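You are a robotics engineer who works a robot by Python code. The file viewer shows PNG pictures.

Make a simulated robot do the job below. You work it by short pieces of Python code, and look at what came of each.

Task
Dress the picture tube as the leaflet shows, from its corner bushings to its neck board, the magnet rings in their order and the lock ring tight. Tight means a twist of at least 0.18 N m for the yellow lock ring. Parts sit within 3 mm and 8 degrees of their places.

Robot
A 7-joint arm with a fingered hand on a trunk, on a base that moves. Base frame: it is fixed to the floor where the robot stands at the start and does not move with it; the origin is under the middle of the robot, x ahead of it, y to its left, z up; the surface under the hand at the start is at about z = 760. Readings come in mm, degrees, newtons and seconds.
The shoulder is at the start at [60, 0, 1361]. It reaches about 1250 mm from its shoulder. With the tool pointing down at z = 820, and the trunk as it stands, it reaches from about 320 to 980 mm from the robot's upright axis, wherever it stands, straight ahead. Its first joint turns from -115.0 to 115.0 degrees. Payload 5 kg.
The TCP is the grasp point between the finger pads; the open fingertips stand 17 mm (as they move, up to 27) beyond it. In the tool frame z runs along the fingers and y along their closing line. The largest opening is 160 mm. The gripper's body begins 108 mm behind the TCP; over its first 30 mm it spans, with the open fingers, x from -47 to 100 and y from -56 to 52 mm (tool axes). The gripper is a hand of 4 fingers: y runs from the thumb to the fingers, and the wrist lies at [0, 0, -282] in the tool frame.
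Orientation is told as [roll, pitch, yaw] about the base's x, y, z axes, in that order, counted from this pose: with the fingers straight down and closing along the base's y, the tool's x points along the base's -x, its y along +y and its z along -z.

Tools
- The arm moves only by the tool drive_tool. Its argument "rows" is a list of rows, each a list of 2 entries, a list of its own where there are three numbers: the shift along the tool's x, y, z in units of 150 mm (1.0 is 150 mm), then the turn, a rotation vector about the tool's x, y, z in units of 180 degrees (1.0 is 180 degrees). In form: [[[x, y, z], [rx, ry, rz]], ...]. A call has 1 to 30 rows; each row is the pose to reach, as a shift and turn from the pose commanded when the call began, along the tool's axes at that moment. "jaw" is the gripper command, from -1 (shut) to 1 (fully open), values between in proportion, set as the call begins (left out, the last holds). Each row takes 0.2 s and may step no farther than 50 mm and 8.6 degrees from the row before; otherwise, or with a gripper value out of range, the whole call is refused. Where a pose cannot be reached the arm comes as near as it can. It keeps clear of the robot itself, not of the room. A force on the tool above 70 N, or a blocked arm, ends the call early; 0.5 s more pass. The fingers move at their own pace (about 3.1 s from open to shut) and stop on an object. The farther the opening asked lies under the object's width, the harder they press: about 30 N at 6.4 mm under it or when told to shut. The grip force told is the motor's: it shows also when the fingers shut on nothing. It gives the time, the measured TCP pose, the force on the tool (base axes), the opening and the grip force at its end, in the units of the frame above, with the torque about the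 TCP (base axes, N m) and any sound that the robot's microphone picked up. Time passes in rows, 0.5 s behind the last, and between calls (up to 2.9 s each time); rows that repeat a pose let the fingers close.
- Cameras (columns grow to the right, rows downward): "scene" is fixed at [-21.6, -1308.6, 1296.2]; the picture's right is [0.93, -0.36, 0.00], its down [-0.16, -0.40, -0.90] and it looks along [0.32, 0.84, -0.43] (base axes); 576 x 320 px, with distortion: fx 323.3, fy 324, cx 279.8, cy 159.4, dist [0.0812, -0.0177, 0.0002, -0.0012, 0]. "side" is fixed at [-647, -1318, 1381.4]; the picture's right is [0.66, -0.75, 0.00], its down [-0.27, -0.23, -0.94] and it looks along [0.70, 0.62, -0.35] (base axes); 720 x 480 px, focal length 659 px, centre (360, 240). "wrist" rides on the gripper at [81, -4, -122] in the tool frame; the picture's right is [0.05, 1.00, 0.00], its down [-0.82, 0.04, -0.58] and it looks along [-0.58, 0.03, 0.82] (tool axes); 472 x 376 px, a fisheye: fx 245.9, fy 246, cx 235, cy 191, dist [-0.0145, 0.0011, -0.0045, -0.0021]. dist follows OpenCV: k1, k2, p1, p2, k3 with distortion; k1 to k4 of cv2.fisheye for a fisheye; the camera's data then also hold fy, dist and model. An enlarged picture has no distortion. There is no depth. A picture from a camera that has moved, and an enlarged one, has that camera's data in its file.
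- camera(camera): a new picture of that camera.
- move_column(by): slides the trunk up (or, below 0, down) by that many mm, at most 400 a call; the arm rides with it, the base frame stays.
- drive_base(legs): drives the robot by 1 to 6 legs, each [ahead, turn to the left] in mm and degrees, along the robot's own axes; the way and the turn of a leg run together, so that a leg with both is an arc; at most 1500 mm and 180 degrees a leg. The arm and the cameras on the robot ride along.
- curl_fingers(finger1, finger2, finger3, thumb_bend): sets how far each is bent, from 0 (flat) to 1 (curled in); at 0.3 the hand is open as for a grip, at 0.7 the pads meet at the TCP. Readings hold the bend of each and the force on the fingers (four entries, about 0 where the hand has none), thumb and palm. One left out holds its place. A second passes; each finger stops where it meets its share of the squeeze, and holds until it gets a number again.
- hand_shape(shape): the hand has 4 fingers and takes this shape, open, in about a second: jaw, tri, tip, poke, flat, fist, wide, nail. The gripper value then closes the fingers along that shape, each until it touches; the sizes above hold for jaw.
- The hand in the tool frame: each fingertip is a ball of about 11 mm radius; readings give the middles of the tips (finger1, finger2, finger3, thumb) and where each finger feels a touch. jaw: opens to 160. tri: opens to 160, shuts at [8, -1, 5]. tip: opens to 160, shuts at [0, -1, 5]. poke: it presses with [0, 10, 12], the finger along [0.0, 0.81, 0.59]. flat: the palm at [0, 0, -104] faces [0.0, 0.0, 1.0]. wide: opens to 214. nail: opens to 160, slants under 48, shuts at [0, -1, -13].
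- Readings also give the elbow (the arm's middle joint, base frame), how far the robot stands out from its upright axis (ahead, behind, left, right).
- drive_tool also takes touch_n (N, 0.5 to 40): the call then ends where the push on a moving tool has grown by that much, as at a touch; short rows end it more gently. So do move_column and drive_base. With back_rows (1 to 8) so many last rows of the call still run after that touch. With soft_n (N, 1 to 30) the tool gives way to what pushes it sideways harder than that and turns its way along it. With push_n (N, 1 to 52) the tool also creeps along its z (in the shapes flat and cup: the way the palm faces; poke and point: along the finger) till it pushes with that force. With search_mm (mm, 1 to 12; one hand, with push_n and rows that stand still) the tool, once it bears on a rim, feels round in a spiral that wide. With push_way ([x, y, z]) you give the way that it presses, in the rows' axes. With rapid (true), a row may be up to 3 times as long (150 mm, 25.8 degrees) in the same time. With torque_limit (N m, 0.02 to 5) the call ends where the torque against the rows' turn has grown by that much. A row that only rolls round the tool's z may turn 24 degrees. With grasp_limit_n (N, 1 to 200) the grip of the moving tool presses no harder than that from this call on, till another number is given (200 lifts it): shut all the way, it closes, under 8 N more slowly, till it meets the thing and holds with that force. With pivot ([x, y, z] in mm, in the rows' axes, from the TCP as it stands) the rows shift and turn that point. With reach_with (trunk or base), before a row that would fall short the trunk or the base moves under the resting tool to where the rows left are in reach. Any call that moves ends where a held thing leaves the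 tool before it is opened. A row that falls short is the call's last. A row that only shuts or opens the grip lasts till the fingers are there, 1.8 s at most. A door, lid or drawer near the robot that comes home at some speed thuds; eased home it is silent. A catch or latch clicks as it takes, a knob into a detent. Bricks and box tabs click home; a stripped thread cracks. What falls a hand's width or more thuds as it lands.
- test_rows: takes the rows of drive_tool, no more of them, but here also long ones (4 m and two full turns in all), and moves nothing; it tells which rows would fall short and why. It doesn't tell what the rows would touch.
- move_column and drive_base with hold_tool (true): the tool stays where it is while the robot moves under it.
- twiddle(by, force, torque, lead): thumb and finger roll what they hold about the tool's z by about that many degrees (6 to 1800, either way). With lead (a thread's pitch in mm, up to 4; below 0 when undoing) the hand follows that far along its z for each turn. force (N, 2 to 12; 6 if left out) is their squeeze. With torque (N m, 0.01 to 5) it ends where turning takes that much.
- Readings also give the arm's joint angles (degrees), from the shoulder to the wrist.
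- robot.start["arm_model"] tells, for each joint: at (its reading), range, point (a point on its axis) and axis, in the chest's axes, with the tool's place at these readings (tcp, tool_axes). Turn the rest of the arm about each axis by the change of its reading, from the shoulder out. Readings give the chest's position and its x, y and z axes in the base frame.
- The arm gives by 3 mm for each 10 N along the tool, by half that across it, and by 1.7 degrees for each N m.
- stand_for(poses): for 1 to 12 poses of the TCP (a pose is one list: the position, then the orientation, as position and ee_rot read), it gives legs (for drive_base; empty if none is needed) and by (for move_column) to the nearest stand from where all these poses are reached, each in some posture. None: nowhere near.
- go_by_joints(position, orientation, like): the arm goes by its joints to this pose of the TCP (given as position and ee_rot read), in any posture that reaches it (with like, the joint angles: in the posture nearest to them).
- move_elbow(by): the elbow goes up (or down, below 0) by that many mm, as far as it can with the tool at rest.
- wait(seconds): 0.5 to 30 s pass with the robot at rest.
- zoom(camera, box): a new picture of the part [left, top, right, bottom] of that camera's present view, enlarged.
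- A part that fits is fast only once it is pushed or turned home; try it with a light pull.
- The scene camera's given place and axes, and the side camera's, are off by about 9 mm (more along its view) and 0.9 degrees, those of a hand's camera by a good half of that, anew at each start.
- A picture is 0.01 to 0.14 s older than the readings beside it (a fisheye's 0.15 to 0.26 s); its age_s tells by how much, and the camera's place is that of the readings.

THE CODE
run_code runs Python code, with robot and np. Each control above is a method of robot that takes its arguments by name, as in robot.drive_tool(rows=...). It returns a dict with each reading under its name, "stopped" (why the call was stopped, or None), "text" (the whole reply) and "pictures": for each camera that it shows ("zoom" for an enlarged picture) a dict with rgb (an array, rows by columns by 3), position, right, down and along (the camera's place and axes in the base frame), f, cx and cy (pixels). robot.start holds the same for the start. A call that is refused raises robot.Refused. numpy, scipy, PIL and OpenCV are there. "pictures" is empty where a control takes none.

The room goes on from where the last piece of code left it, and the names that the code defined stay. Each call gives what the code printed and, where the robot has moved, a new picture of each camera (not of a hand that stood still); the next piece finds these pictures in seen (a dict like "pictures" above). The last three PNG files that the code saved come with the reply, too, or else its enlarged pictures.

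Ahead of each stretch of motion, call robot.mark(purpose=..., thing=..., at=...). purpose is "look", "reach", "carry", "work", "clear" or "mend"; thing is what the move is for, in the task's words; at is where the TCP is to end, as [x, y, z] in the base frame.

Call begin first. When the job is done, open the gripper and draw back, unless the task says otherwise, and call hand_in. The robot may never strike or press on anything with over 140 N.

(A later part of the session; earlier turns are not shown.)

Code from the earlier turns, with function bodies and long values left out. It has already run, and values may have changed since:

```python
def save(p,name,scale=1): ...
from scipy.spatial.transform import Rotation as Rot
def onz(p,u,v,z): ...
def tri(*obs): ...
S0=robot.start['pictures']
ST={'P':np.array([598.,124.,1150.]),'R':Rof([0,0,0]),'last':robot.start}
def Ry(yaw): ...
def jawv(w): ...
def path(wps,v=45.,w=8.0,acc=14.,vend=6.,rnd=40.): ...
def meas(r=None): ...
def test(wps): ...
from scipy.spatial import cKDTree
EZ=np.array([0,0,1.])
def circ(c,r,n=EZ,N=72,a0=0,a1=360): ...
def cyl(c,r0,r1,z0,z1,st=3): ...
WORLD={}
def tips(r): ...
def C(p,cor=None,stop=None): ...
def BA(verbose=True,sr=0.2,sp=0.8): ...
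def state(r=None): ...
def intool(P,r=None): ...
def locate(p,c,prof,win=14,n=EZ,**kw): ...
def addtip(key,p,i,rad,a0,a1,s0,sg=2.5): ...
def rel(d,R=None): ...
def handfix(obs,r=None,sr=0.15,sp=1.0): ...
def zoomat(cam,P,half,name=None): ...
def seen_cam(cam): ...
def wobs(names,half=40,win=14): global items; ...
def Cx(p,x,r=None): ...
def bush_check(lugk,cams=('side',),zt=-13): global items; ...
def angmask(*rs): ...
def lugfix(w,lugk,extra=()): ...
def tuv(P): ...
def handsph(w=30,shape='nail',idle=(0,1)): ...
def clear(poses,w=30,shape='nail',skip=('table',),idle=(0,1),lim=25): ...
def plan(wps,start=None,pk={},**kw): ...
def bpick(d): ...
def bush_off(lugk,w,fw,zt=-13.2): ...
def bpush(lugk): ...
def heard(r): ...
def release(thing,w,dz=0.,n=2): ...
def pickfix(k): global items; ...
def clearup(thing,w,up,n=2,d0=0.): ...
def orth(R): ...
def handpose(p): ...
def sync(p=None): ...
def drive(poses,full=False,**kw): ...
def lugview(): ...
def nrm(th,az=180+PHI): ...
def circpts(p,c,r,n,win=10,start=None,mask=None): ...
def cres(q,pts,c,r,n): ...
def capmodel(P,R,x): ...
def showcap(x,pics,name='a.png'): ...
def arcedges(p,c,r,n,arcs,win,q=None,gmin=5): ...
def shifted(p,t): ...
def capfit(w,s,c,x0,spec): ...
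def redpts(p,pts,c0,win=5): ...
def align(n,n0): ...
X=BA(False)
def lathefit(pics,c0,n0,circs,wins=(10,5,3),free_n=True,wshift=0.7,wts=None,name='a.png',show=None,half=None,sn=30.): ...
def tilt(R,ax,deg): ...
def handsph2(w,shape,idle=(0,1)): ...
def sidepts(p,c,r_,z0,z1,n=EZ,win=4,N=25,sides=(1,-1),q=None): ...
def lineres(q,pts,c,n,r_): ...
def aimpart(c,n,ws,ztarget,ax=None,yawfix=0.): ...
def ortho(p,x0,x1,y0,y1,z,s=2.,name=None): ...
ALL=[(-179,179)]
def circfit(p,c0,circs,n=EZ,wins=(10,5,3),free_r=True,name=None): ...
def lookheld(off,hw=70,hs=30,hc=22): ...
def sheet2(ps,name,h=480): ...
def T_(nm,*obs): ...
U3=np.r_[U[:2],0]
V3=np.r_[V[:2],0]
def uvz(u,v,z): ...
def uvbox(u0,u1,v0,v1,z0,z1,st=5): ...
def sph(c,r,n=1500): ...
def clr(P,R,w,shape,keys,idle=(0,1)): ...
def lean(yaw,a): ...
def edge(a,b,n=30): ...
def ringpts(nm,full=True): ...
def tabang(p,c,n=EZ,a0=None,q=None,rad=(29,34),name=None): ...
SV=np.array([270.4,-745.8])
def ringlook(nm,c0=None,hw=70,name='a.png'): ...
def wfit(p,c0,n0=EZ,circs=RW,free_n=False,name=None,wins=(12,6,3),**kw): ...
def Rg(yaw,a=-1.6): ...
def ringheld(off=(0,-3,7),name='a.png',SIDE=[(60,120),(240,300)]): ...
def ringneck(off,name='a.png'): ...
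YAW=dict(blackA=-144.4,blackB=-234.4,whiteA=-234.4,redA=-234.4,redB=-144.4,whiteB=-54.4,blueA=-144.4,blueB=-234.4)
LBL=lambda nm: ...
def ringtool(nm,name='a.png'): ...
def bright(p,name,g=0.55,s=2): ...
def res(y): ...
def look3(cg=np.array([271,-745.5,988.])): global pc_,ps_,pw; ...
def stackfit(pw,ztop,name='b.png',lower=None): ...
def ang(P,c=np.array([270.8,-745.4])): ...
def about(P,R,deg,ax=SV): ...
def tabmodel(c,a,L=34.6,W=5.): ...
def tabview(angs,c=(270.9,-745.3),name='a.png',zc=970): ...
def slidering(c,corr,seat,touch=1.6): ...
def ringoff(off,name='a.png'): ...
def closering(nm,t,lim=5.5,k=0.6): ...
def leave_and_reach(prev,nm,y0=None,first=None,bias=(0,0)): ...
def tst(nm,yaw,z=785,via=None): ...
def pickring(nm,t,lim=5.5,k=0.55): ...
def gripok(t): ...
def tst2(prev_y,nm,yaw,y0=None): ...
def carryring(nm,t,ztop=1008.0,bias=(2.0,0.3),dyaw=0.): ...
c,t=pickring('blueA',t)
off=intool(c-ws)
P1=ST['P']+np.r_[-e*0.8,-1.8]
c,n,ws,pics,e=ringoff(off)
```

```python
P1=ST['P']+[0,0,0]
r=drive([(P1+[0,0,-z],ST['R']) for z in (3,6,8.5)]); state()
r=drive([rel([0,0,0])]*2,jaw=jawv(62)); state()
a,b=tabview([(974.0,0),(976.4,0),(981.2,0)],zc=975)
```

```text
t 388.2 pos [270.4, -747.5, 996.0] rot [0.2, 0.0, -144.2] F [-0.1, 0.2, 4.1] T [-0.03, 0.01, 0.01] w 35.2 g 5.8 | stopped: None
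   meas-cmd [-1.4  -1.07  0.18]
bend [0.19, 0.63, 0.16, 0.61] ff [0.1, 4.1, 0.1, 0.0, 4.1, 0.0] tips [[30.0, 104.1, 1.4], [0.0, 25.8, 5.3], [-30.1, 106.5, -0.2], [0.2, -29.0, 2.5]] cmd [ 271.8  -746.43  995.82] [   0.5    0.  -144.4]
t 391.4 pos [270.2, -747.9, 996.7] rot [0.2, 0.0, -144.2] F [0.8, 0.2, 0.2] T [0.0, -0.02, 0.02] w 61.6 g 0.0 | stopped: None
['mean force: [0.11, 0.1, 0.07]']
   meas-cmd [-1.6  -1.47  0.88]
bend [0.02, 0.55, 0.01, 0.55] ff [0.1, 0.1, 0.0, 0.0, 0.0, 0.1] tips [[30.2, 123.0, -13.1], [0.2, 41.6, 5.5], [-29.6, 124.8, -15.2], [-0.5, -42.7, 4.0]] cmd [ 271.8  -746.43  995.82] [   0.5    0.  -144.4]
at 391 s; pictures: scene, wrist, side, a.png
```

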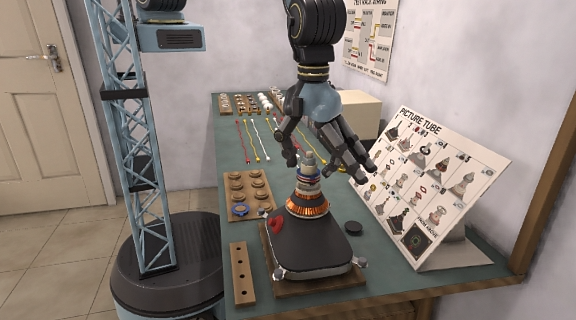

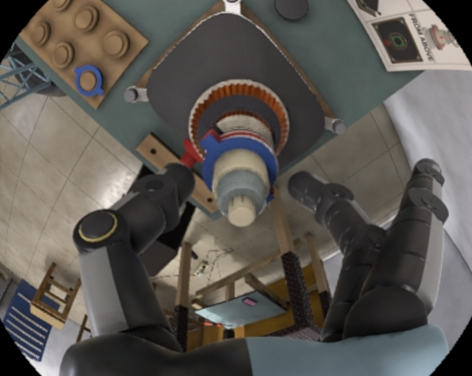

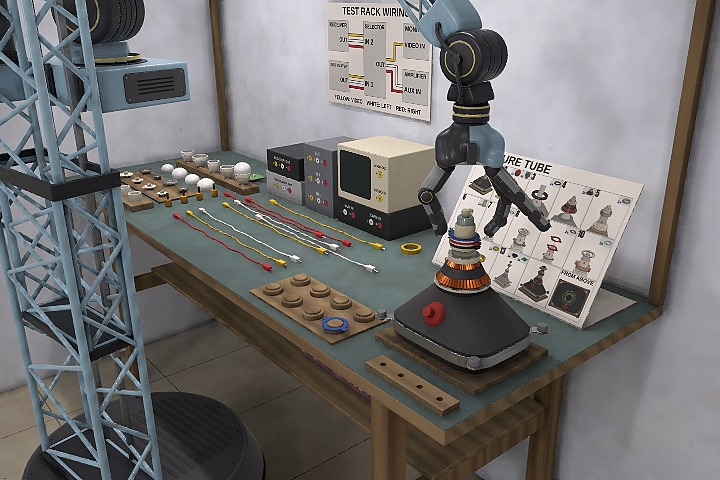

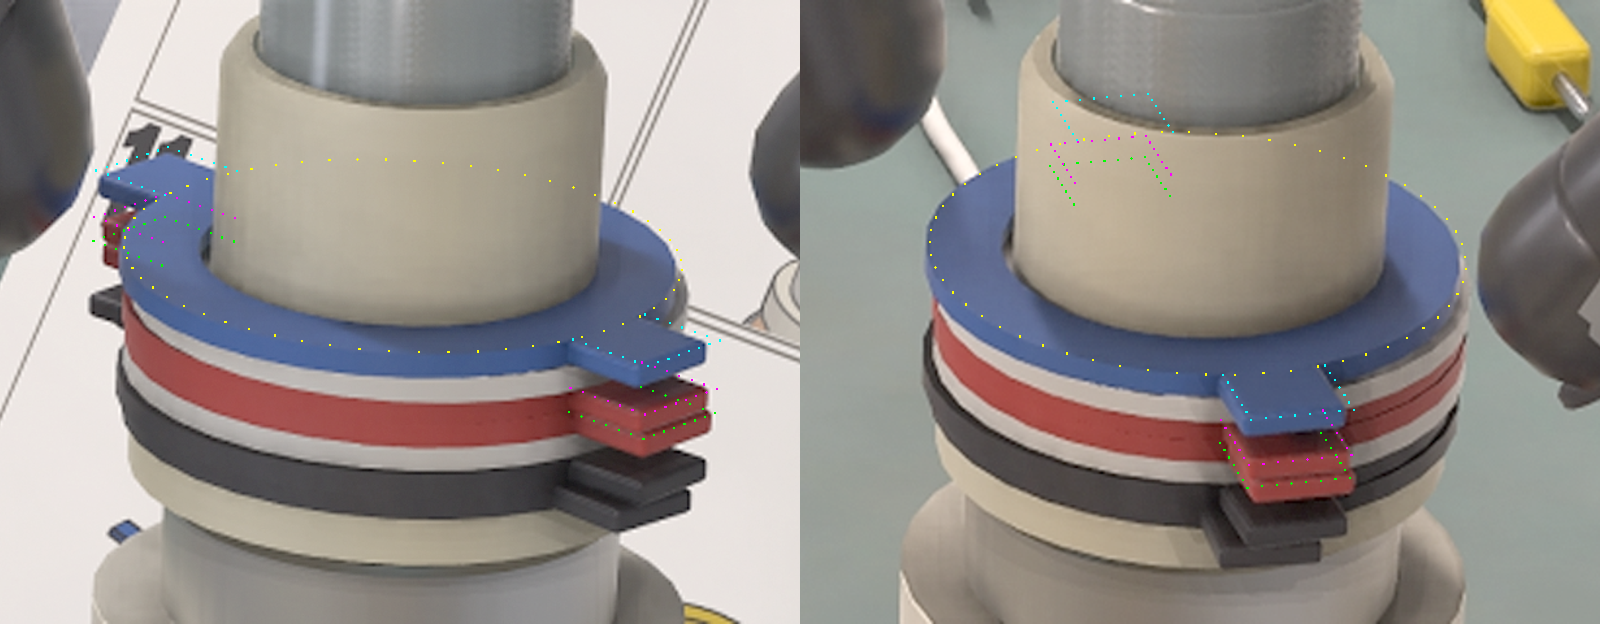

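```python
YAW['blueB']=-234.4
leave_and_reach('blueA','blueB',bias=(1.8,1.2),first=[(ST['P']+[0,0,4],ST['R'])])
print(ST['last']['joint angles'])
c,t=ringtool('blueB',name='b.png')
```

```text
14 rows {}
t 393.0 pos [271.0, -747.5, 1055.6] rot [-0.1, 0.0, -157.8] F [-0.5, 0.5, -0.2] T [0.0, 0.01, -0.02] w 61.6 g 0.0 | stopped: None
   meas-cmd [-0.8  -1.07 -0.4 ]
t 396.4 pos [165.2, -531.1, 803.6] rot [0.5, -0.5, 125.7] F [-0.3, 0.3, 1.4] T [0.01, 0.01, 0.03] w 61.5 g 0.1 | stopped: None
   meas-cmd [-0.33  0.47  0.59]
bend [0.02, 0.55, 0.01, 0.55] ff [0.1, 0.0, 0.0, 0.0, 0.0, 0.1] tips [[30.2, 123.0, -13.1], [0.2, 41.6, 5.5], [-29.6, 124.8, -15.2], [-0.5, -42.7, 4.0]] cmd [ 165.53 -531.57  803.01] [  0.5  -0.  125.6]
[68.8, 63.1, -11.0, 113.1, 64.6, 10.2, 6.2]
blueB [ 165.22 -532.59  779.48] in tool [ 0.86 -0.27 26.02]
at 396 s; pictures: scene, wrist, side, b.png
```

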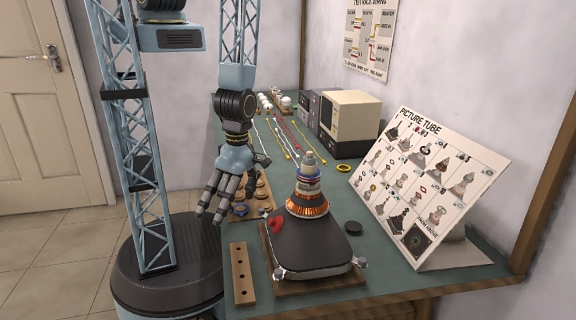

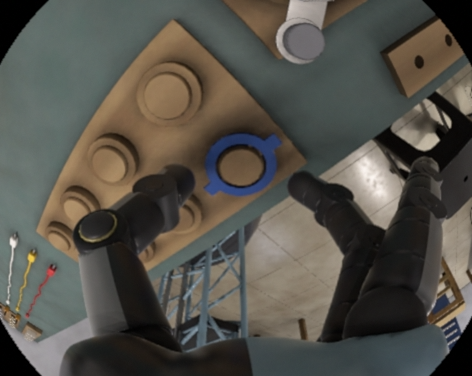

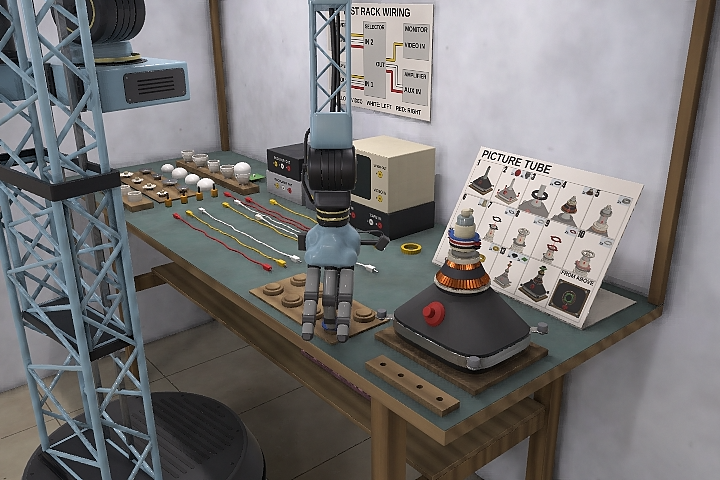

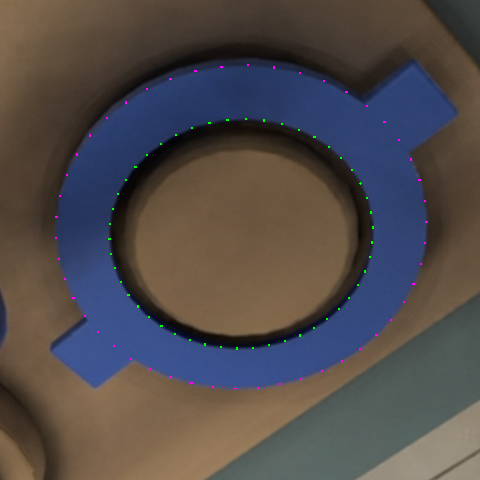

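```python
c,t=pickring('blueB',t)
if gripok(t):
    off=carryring('blueB',t,bias=(1.8,0.5)); print(ST['last']['joint angles']); c,n,ws,pics,e=ringoff(off)
```

```text
t 398.5 pos [164.7, -531.7, 784.7] rot [0.6, -0.3, 125.7] F [0.5, 0.4, 0.6] T [0.0, 0.0, 0.01] w 62.4 g 0.0 | stopped: stopped in row 8: the force on the tool changed by as much as was asked; the commanded pose now lies on the row's line, as far along as the tool got
   meas-cmd [-0.55  0.65  0.  ]
bend [0.02, 0.55, 0.01, 0.54] ff [0.1, 0.0, 0.0, 0.0, 0.3, 0.0] tips [[30.2, 123.0, -13.1], [0.2, 41.6, 5.5], [-29.6, 124.8, -15.2], [-0.2, -43.9, 4.0]] cmd [ 165.25 -532.35  784.7 ] [  0.5  -0.  125.6]
[None, None, None, [7.8, -49.4, 18.0]]
blueB [ 164.96 -531.93  778.06] in tool [-0.26 -0.13  6.02]
t 400.4 pos [164.9, -531.6, 785.1] rot [0.5, -0.3, 125.7] F [0.5, 0.5, 1.0] T [0.06, -0.06, 0.04] w 46.8 g 5.4 | stopped: None
['mean force: [0.13, 0.13, 1.4]']
   meas-cmd [-0.35  0.75  0.4 ]
bend [0.14, 0.59, 0.17, 0.58] ff [0.0, 4.6, 0.0, 0.0, 5.8, 0.0] tips [[29.5, 109.2, -2.1], [0.5, 33.2, 6.5], [-29.9, 106.2, -0.6], [0.0, -36.0, 3.4]] cmd [ 165.25 -532.35  784.7 ] [  0.5  -0.  125.6]
[None, [0.0, 24.5, 6.3], None, [1.2, -28.2, 9.5]]
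blueB [ 165.48 -531.59  778.38] in tool [-0.24 -0.46  6.09]
15 rows {}
clear ring 34.2 hand 31.9
t 403.2 pos [191.6, -586.1, 1032.3] rot [0.4, 0.0, 125.5] F [-0.2, 0.4, 0.0] T [-0.03, -0.01, 0.02] w 29.7 g 0.1 | stopped: stopped in row 12: the held thing left the tool; the commanded pose is now the measured one
['heard: thud']
   meas-cmd [0. 0. 0.]
bend [0.03, 0.63, 0.02, 0.62] ff [0.0, 0.1, 0.0, 0.0, 0.0, 0.0] tips [[30.5, 122.3, -12.2], [-0.5, 25.1, 6.0], [-30.3, 124.1, -13.7], [-0.1, -27.5, 3.8]] cmd [ 191.6 -586.1 1032.3] [  0.4   0.  125.5]
None
[49.1, 46.0, -35.7, 113.3, 45.6, 35.4, 29.2]
ring [ 187.63 -590.36 1025.75] [-0.04  0.06  1.  ] ws [ -8.46  -0.34 -10.26] tool [ 6.02 -1.26 -4.8 ] | off wrist [-174.6   -22.97] fixed [-174.6   -22.97] use [-174.6   -22.97] base [-82.77 155.44] tabs [(np.float64(15.7), np.float64(-0.5)), (np.float64(25.7), np.float64(-23.5))]
at 404 s; pictures: scene, wrist, side, a.png, b.png
```

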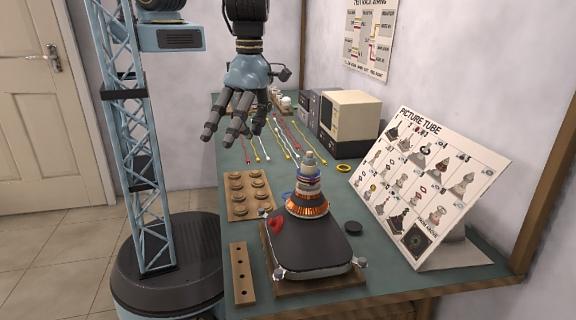

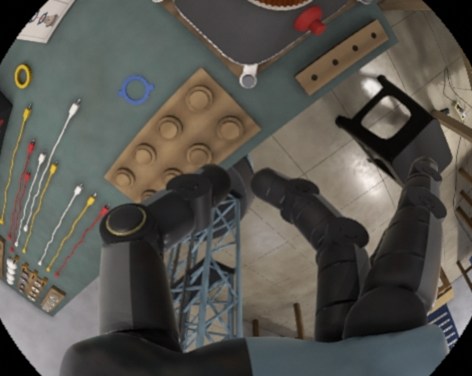

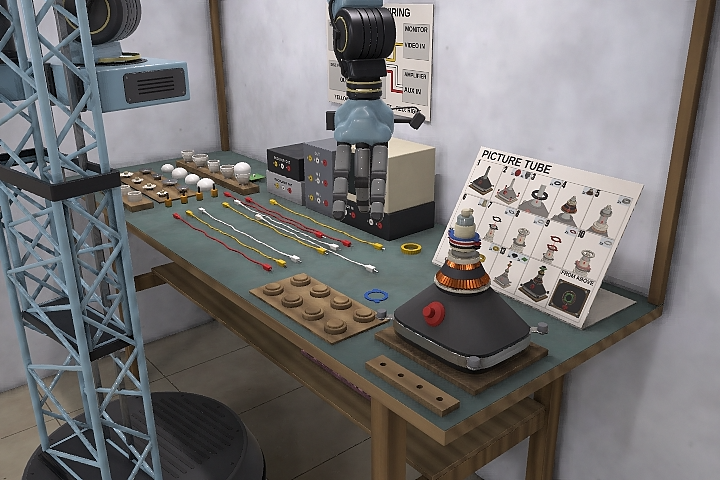

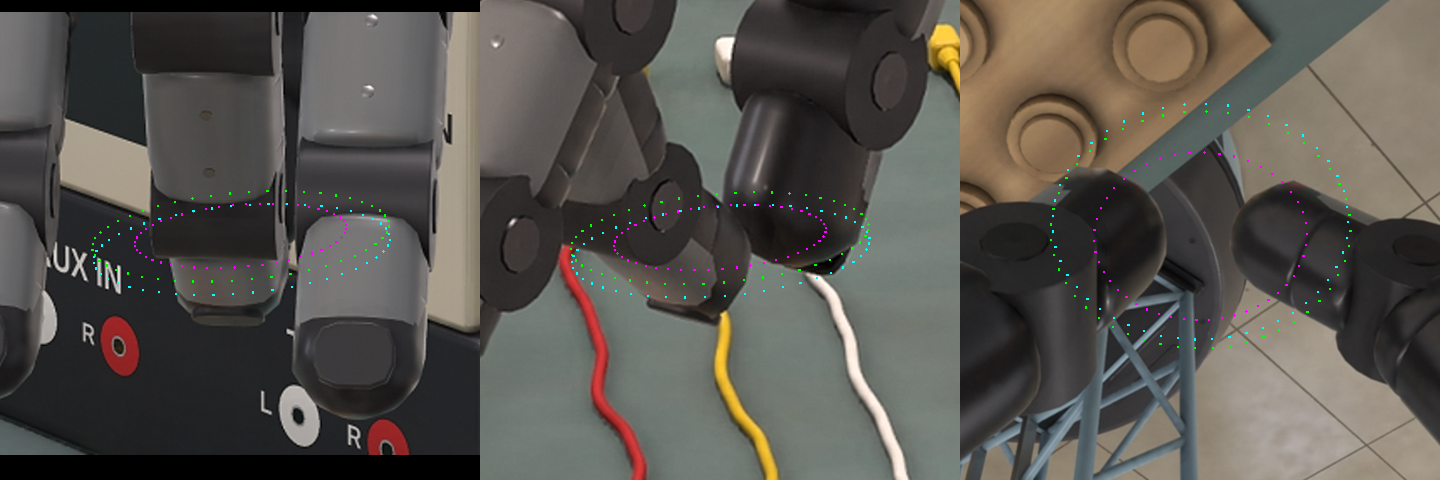

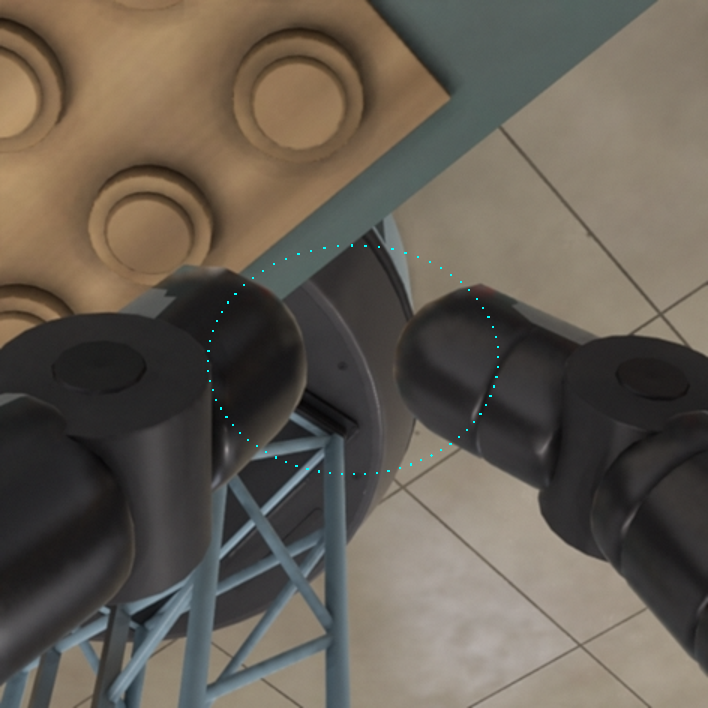

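```python
sync(); w10=robot.camera(camera='wrist')['pictures']['wrist']; c0=onz(C(w10),136,90,763); print(c0)
ps_=zoomat('side',c0,24); pc_=zoomat('scene',c0,20); pw=zoomat('wrist',c0,30)
P,e_=tri((C(S0['side']),376,296),(C(w10),136,90)); print(P,e_)
circs=[(i,18.55,0,ALL) for i in (0,2)]+[(0,26.05,0,[(200,340)]),(0,26.05,-2.4,[(20,160)]),(2,26.05,0,ALL)]
c0=onz(C(S0['side']),376,296,763)
c,n,ws=lathefit([ps_,pc_,pw],c0,EZ,circs,wins=(16,8,4,2),free_n=False,wshift=3,name='a.png',half=42); print(c,ws)
cc,rr=circfit(ps_,np.r_[c[:2],762.9],[(18.55,0,ALL),(26.05,0,[(200,340)]),(26.05,-2.4,[(20,160)])]); print(cc,rr,tuv(cc))
ortho(zoomat('side',cc,70),200,520,-640,-330,763,2.5,'b.png'); tabview([(974.0,0),(976.4,0),(981.2,0)],zc=975,name='c.png')
```

```text
[ 335.54 -492.49  763.  ]
[ 336.   -491.82  761.1 ] [0.1, 0.1]
[ 337.46 -491.55  761.99] [ 0.93  0.27 -0.61]
[ 335.65 -493.05  762.9 ] [np.float64(18.35), np.float64(26.63), np.float64(21.1)] [ 22.75 259.65 762.9 ]
at 404 s; pictures: a.png, b.png, c.png
```

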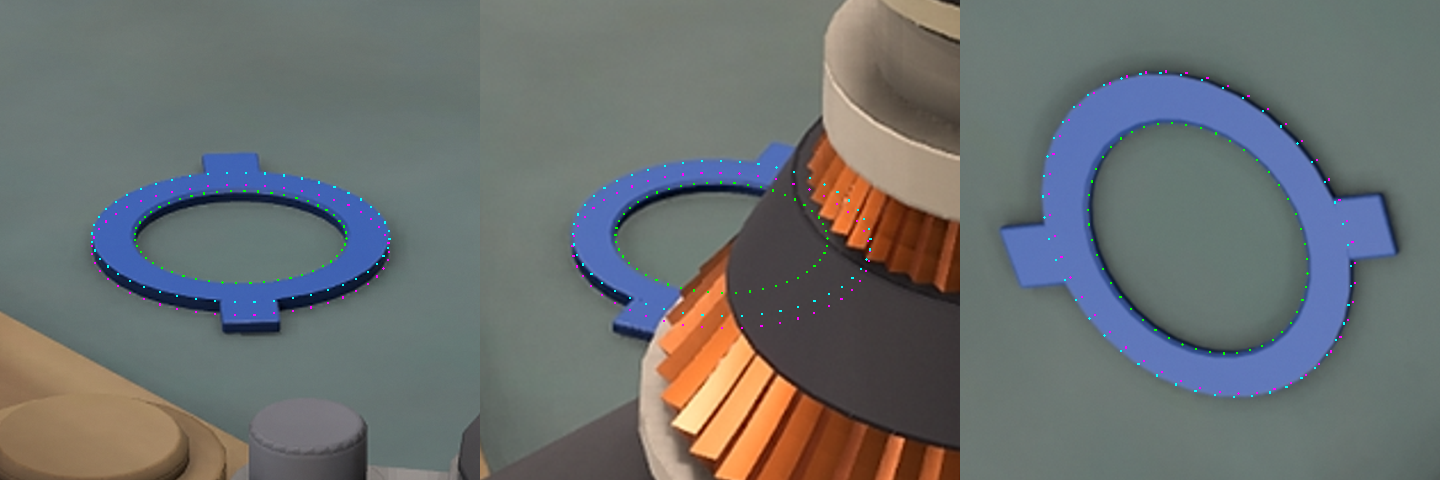

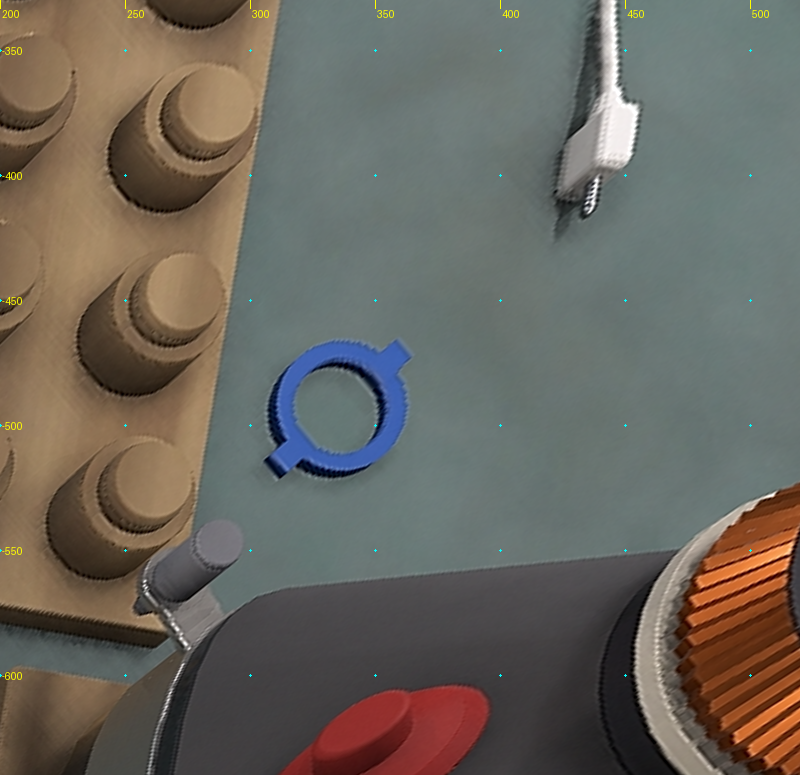

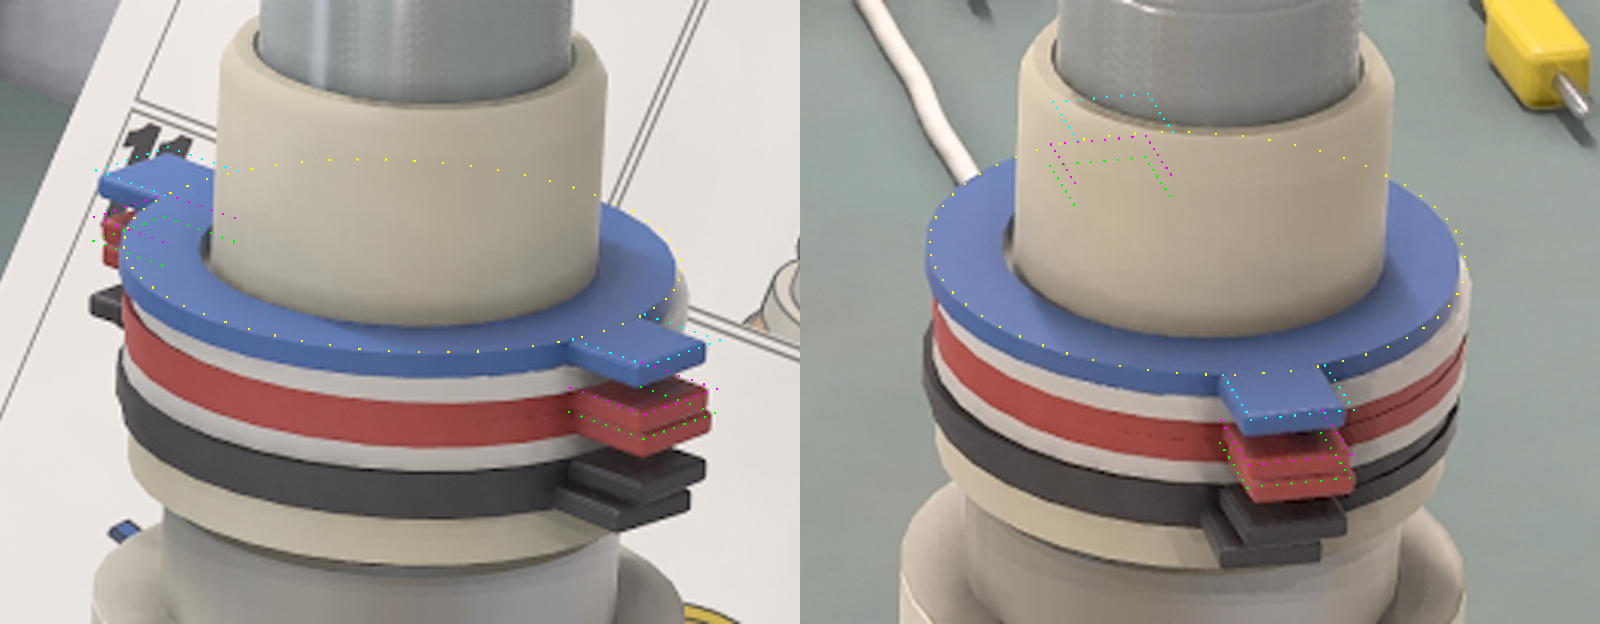

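```python
X['blueB']=np.array([336.2,-492.4,762.9]); WORLD['r_blueB']=np.vstack([cyl([165,-532],22,22,764,776),cyl([165,-532],16,16,776,780.5)])
WORLD['stackrings']=cyl([270.9,-745.3],34,34,964,981.5)
R_=Ry(-137.3); tg=np.r_[X['blueB'][:2],835]+R_[:,1]*1.0
ST['R']=Ry(-234.4)
wps=[(np.array([255,-520,990]),Ry(-200)),(np.r_[tg[:2],900],Ry(-150)),(tg,R_)]
ps=plan(wps,pk=dict(rnd=45),shape='tip',w=50,lim=45,idle=(0,)); print(test(ps).split('\n')[0])
print({k:v for k,v in clr(np.r_[tg[:2],760],R_,56,'nail',[k for k in WORLD if k!='table']).items() if v<25}, {k:v for k,v in clr(tg,R_,160,'tip',[k for k in WORLD if k!='table']).items() if v<35})
```

```text
15 rows {'lug++': (37.8, 49, [-30.0, 124.0, -15.0])}
every row is in reach
{'plate': 24.1, 'ringboard': 9.4, 'r_blackA': 22.8, 'r_redB': 13.5} {}
at 404 s; pictures: scene, wrist, side
```

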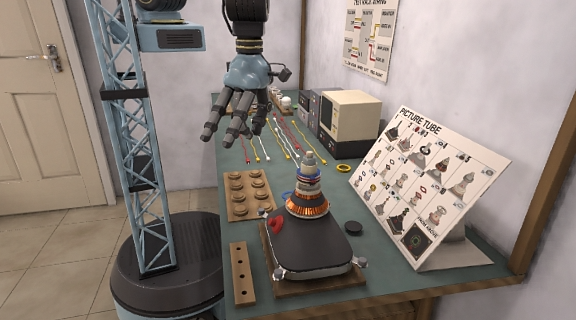

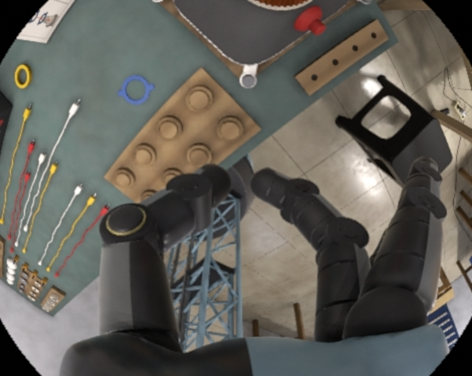

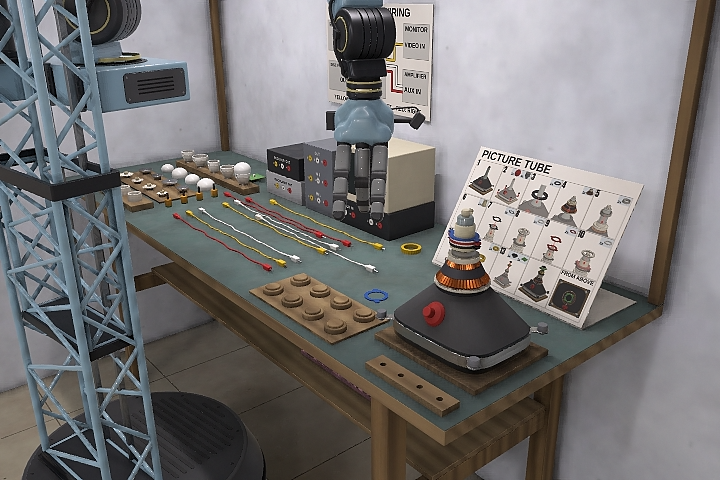

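```python
robot.mark(purpose='mend',thing='blue magnet ring',at=[337,-493,760])
r=robot.hand_shape(shape='nail'); ST['last']=r
tg=np.r_[X['blueB'][:2]+[0.8,0.5],780]+R_[:,1]*1.0
wps=[(np.array([255,-520,990]),Ry(-200)),(np.r_[tg[:2],880],Ry(-143)),(tg+[0,0,1],R_)]
ps=plan(wps,pk=dict(rnd=45,acc=9,vend=3),shape='tip',w=70,lim=25,idle=(0,))+[(tg,R_)]
r=drive(ps,jaw=jawv(53)); state(); print(r['joint angles'])
sync(); ps_=zoomat('side',tg-[0,0,2],22,'a.png'); pw=zoomat('wrist',X['blueB'],75,'b.png')
cc,rr=circfit(pw,X['blueB'],[(26,0,[(30,150),(210,330)]),(18.5,0,ALL)],wins=(16,8,4),free_r=False); c,_=wfit(pw,cc,wins=(8,4,2)); print(c,intool(c),tabang(pw,c))
```

```text
18 rows {'lug++': (24.6, 52, [-30.0, 124.0, -15.0]), 'ringboard': (18.5, 54, [-5.0, -56.0, -17.0]), 'r_redB': (23.1, 54, [0.0, -51.0, -3.0])}
t 409.2 pos [336.6, -493.2, 777.7] rot [-0.1, -0.3, -137.5] F [0.0, -0.3, -0.2] T [0.03, 0.02, 0.0] w 52.5 g 0.0 | stopped: None
   meas-cmd [-1.08 -0.57 -2.3 ]
bend [0.04, 0.6, 0.05, 0.42] ff [0.0, 0.0, 0.0, 0.0, 0.0, 0.1] tips [[29.9, 119.4, -10.9], [-0.3, 37.4, -7.7], [-29.8, 119.8, -10.8], [-0.6, -39.8, -10.6]] cmd [ 337.68 -492.63  780.  ] [   0.     0.  -137.3]
[58.1, 65.8, -2.8, 108.1, 20.1, 6.5, -31.7]
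[ 336.6  -490.32  762.74] [ 0.73 -0.12 16.3 ] [(np.float64(1.6), np.float64(-20.0)), (np.float64(0.9), np.float64(-20.0))]
at 409 s; pictures: scene, wrist, side, a.png, b.png
```

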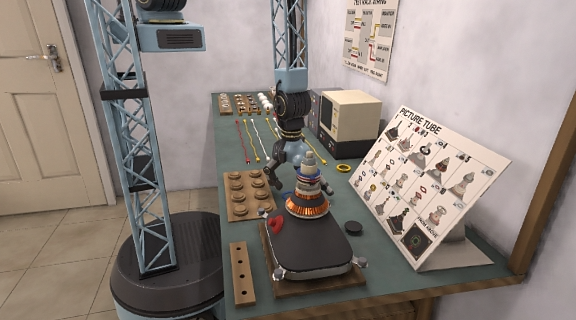

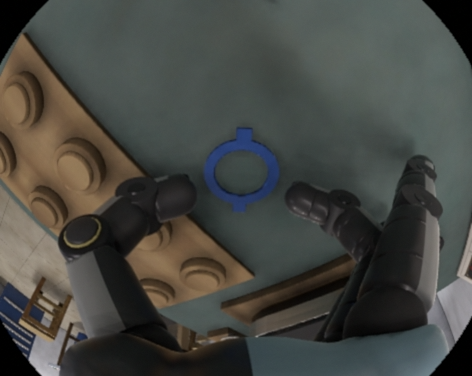

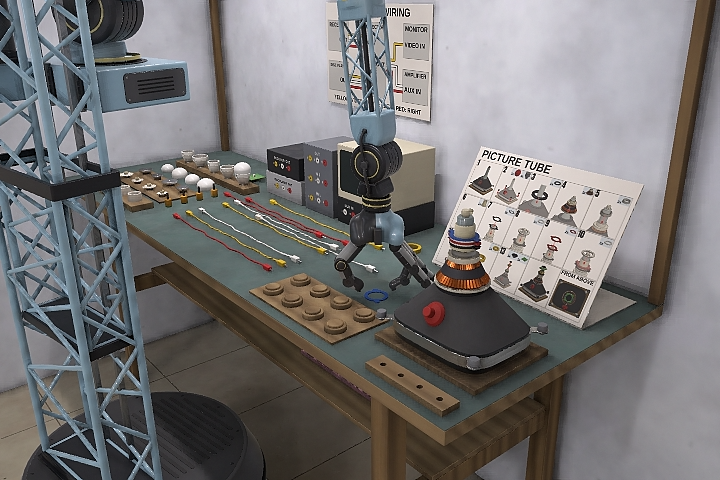

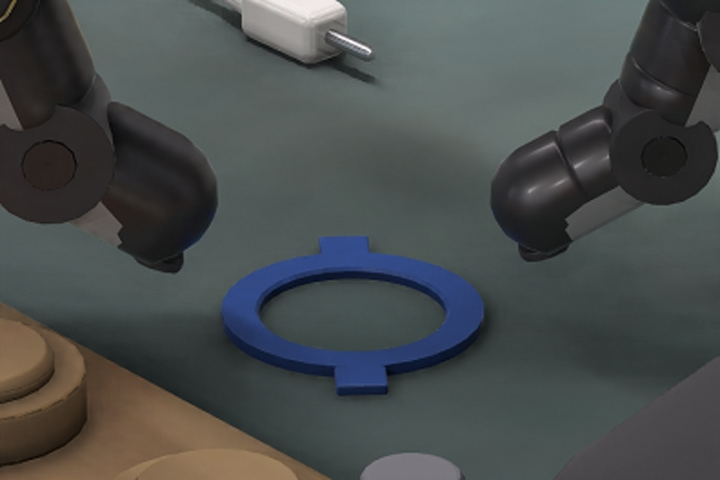

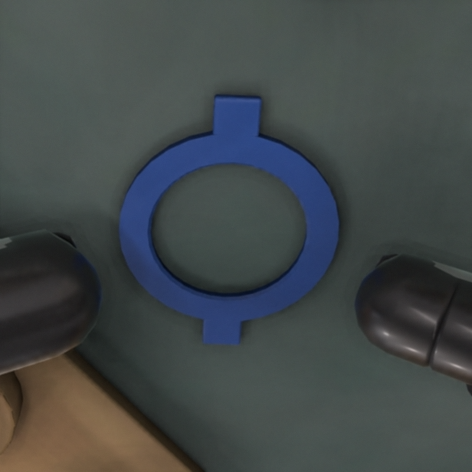

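```python
Pm,Rm=meas(); d=Rm@np.array([0.4,0.7,0]); P0=ST['P']+np.r_[d[:2],0]
zs=[776,772,768,765.5,763.5,762,760.5,759,757.5]
r=drive([(np.r_[P0[:2],z],ST['R']) for z in zs],touch_n=2.5,jaw=jawv(48)); state(); print(r.get('touch'))
sync(); ps_=zoomat('side',X['blueB']+[0,0,8],18,'a.png'); pw=zoomat('wrist',X['blueB'],75,'b.png')
cc,rr=circfit(pw,X['blueB'],[(26,0,[(30,150),(210,330)]),(18.5,0,ALL)],wins=(16,8,4),free_r=False); c,_=wfit(pw,cc,wins=(8,4,2)); print(c,intool(c))
```

```text
t 411.3 pos [335.0, -494.0, 758.2] rot [-0.1, -0.3, -137.6] F [0.1, -0.4, 1.1] T [0.02, -0.03, 0.0] w 48.4 g 0.1 | stopped: stopped in row 8: the force on the tool changed by as much as was asked; the commanded pose now lies on the row's line, as far along as the tool got
   meas-cmd [-3.45 -1.12  0.  ]
bend [0.02, 0.62, 0.02, 0.45] ff [0.0, 0.6, 0.0, 0.0, 0.3, 0.0] tips [[29.3, 123.9, -15.2], [0.7, 35.2, -11.4], [-30.0, 122.5, -12.6], [0.8, -37.0, -14.3]] cmd [ 338.45 -492.88  758.2 ] [   0.     0.  -137.3]
[None, [4.1, 29.0, -0.7], None, [8.4, -29.0, -0.8]]
[ 336.   -492.04  762.23] [ 0.97 -0.59 -2.98]
at 411 s; pictures: scene, wrist, side, a.png, b.png
```

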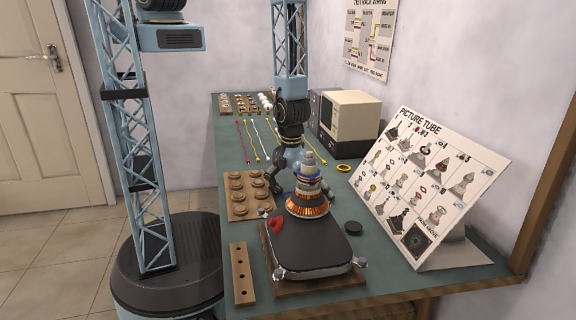

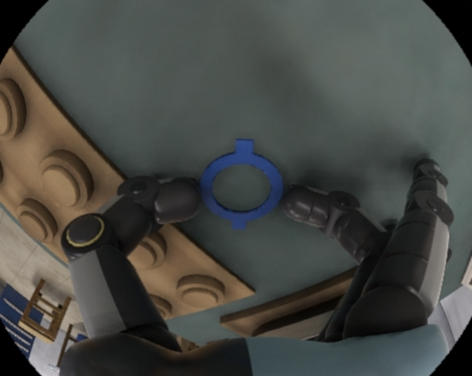

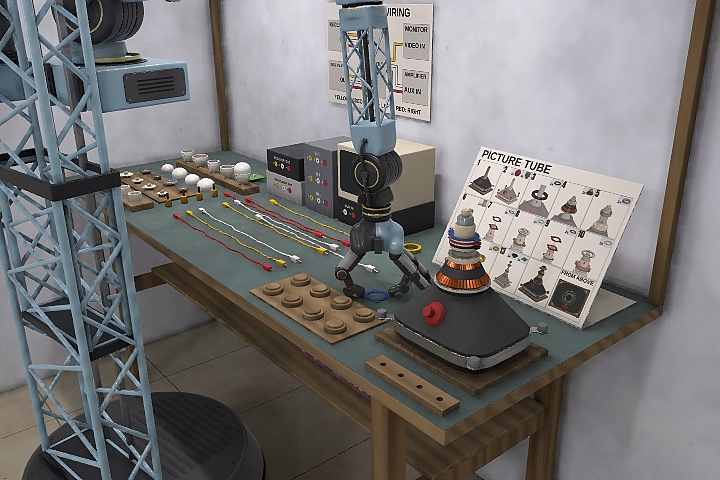

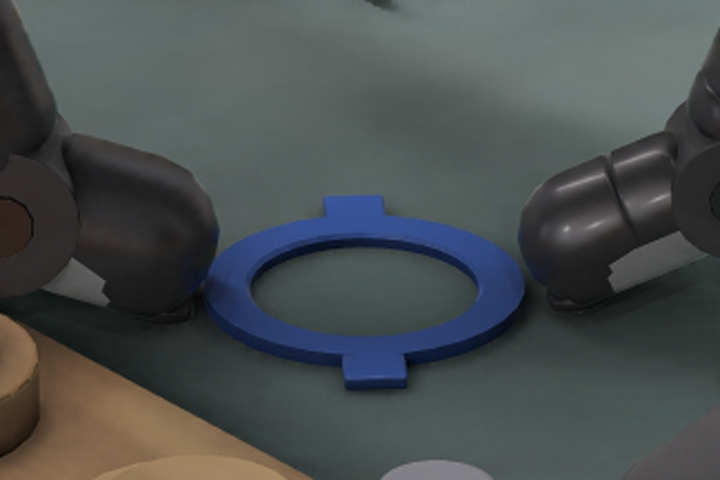

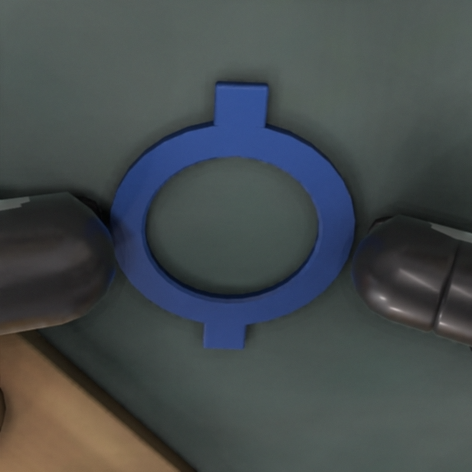

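```python
g=rel([0,0,0]); r=drive([g]*5,jaw=-1,grasp_limit_n=5,push_n=3); state(); print(r.get('touch'))
save(zoomat('side',X['blueB']+[0,0,8],18),'b.png')
if 38<r['grip_width']<48:
    P0=ST['P'].copy(); r=drive([(P0+[0,0,z],ST['R']) for z in (3,9,17,25)]); state(); print(r.get('touch'))
    c,n,ws,pics=ringheld((0.7,-1,-4)); save(pics[0],'c.png')
```

```text
t 413.2 pos [338.0, -494.3, 761.5] rot [1.2, -0.3, -137.6] F [2.8, -2.4, 5.8] T [-0.55, -0.44, 0.04] w 41.1 g 5.1 | stopped: None
['mean force: [1.0, -0.76, 4.54]']
   meas-cmd [-0.45 -1.42  2.44]
bend [0.14, 0.63, 0.13, 0.5] ff [3.0, 5.2, 3.6, 0.0, 5.1, 0.1] tips [[30.2, 111.4, -4.7], [-0.1, 32.0, -11.0], [-29.9, 111.4, -4.3], [0.2, -34.2, -13.0]] cmd [ 338.45 -492.88  759.06] [   0.     0.  -137.3]
[[30.2, 110.9, 3.9], [1.3, 26.3, -0.8], [-30.1, 110.7, 3.6], [1.5, -26.5, -0.9]]
t 414.4 pos [336.5, -494.4, 782.2] rot [0.1, -0.4, -137.6] F [0.6, 0.2, -0.7] T [-0.02, 0.0, -0.04] w 41.1 g 4.8 | stopped: None
   meas-cmd [-1.95 -1.52 -1.86]
bend [0.23, 0.63, 0.21, 0.5] ff [0.1, 5.2, 0.0, 0.0, 5.1, 0.0] tips [[30.9, 99.9, 1.9], [-0.1, 32.0, -11.0], [-30.5, 101.6, 0.7], [0.2, -34.2, -13.0]] cmd [ 338.45 -492.88  784.06] [   0.     0.  -137.3]
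[None, [0.6, 26.2, -1.0], None, [1.1, -25.9, 0.1]]
ring [ 337.73 -493.2   785.43] [ 0.01 -0.    1.  ] ws [ 1.53  0.22 -0.35] tool [ 0.97  0.21 -2.63] n tool [ 0.    0.01 -1.  ]
at 414 s; pictures: scene, wrist, side, b.png, a.png, c.png
```

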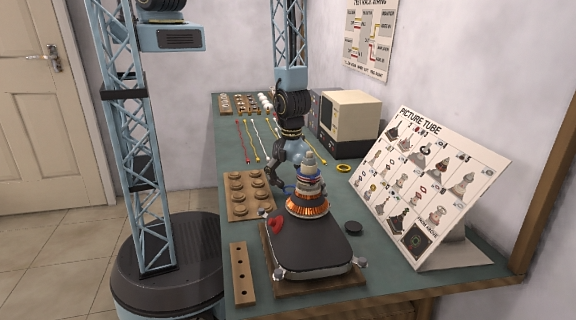

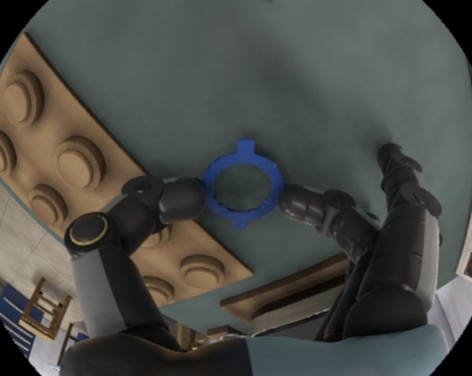

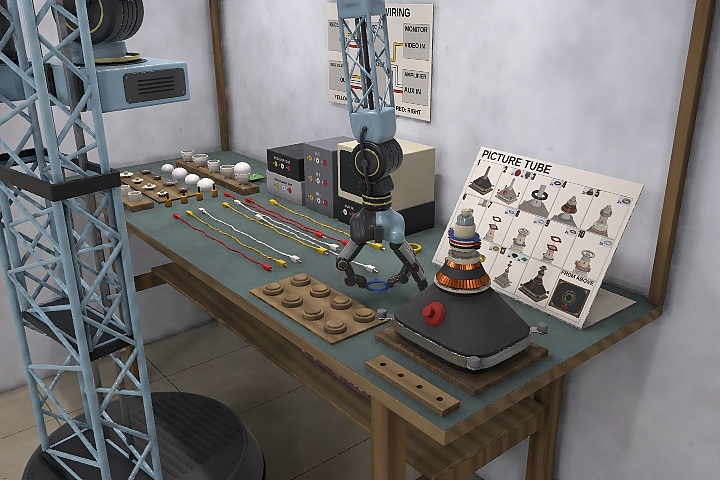

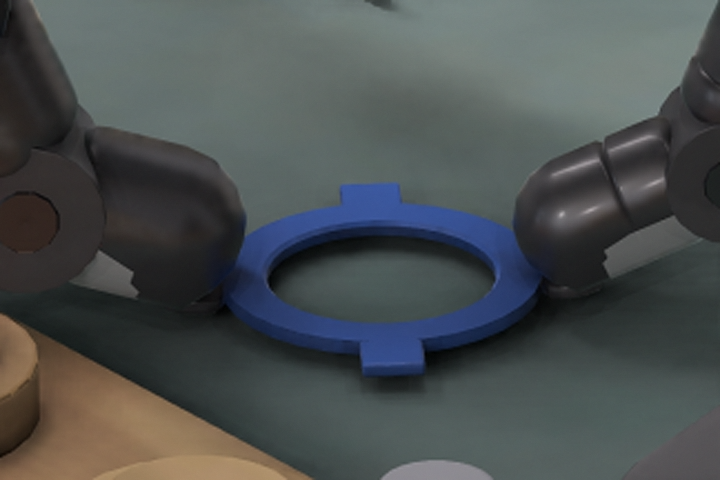

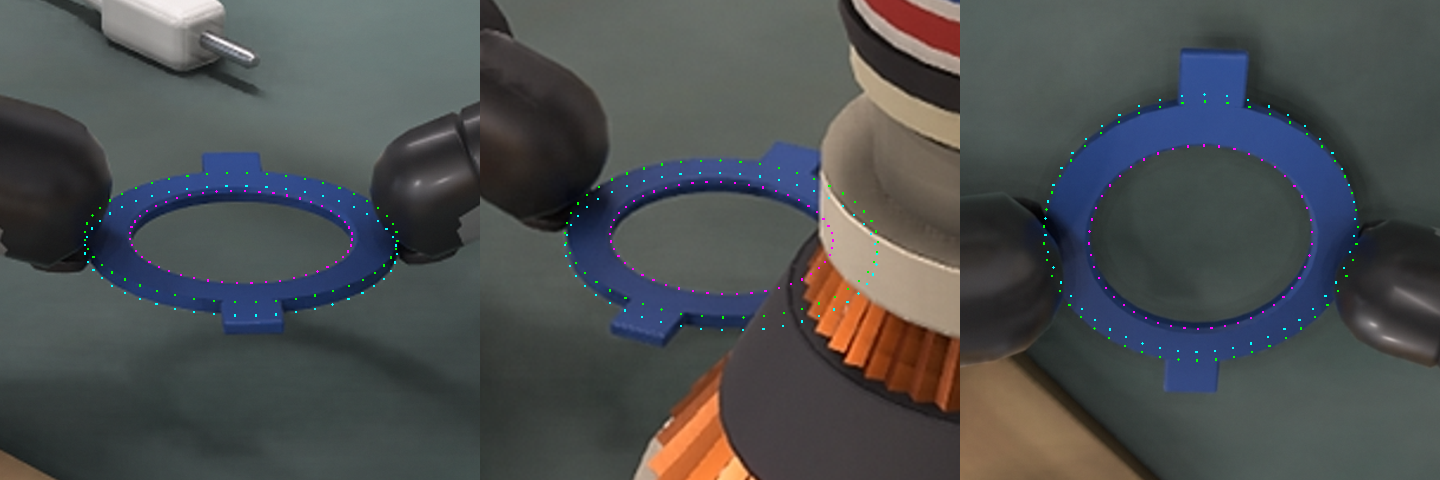

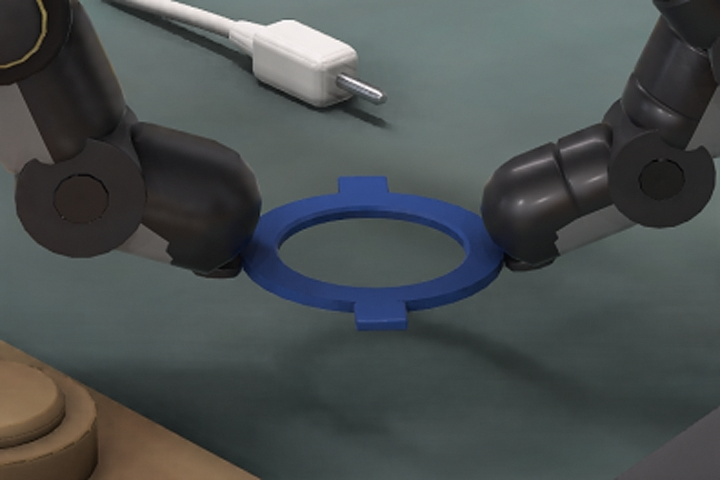

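```python
def tabang2(p,c,n,a0):
    global U3,V3
    sv=U3,V3; Q=Rot.from_euler('z',a0,degrees=True).as_matrix(); U3,V3=Q@U3,Q@V3
    try: o=tabang(p,c,n)
    finally: U3,V3=sv
    return [a0+x[1] for x in o]
ta=tabang2(pics[2],c-ws,n,-37); print(ta,tabang2(pics[0],c,n,-37))
off=intool(c-ws); dy=-np.mean(ta); print(dy); assert 33<dy<42
R0=ST['R']; R_=Rot.from_euler('z',dy,degrees=True).as_matrix()@R0
Pn=np.r_[SV+[1.2,0.2],1008]-R_@off; P0=ST['P'].copy()
wps=[(np.r_[P0[:2],880],R0),(np.r_[310,-590,1050],R_),(np.r_[Pn[:2],1066],R_),(Pn+[0,0,0.8],R_)]
ps=plan(wps,pk=dict(v=30,w=5,acc=7,rnd=40,vend=3),shape='nail',w=42,lim=30,skip=('table','ringboard','neck','sleeve'))+[(Pn,R_)]
dense=path(wps,v=10,acc=10,rnd=40); T=cKDTree(np.vstack([WORLD[k] for k in ('neck','sleeve','yoke','funnel')])); S=handsph(42,'nail')
pre=[(p,R) for p,R in dense if np.linalg.norm((p-Pn)[:2])>1]
a=min(T.query(np.vstack([circ(p+R@off,r_,N=24) for r_ in (18.5,26,36)]))[0].min() for p,R in pre); b=min((T.query(p+S[:,:3]@R.T)[0]-S[:,3]).min() for p,R in pre); print(a,b); assert a>10 and b>8
robot.mark(purpose='carry',thing='blue magnet ring',at=[270,-746,981])
r=drive(ps); state(); print(r.get('touch')); print(r['joint angles'])
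c,n,ws,pics,e=ringoff(off)
```

```text
[np.float64(-37.5), np.float64(-37.5)] [np.float64(-38.0), np.float64(-37.5)]
37.5
22 rows {'lug++': (26.2, 1, [-30.0, 124.0, -15.0]), 'stackrings': (26.2, 69, [0.0, 32.0, -12.0])}
31.626569232455445 37.81820417678391
t 415.6 pos [337.4, -495.5, 807.9] rot [0.0, -0.4, -137.6] F [0.1, -0.3, 0.1] T [-0.02, -0.01, -0.01] w 28.8 g 0.1 | stopped: stopped in row 4: the held thing left the tool; the commanded pose is now the measured one
   meas-cmd [0. 0. 0.]
bend [0.02, 0.69, 0.02, 0.53] ff [0.0, 0.0, 0.0, 0.0, 0.1, 0.0] tips [[30.0, 124.6, -14.2], [0.0, 22.7, -12.1], [-29.7, 123.9, -13.5], [-0.1, -26.7, -13.2]] cmd [ 337.4 -495.5  807.9] [   0.    -0.4 -137.6]
None
[57.7, 62.5, -3.4, 109.9, 19.4, 8.1, -30.8]
ring [ 337.9  -495.72  814.48] [ 0.04 -0.01  1.  ] ws [ 0.71 -0.01 -0.03] tool [-1.07  0.53 -6.97] | off wrist [ 218.51 -139.1 ] fixed [ 218.51 -139.1 ] use [ 218.51 -139.1 ] base [ 67.5  250.08] tabs [(np.float64(15.4), np.float64(12.5)), (np.float64(12.6), np.float64(3.5))]
at 417 s; pictures: scene, wrist, side, a.png, b.png
```

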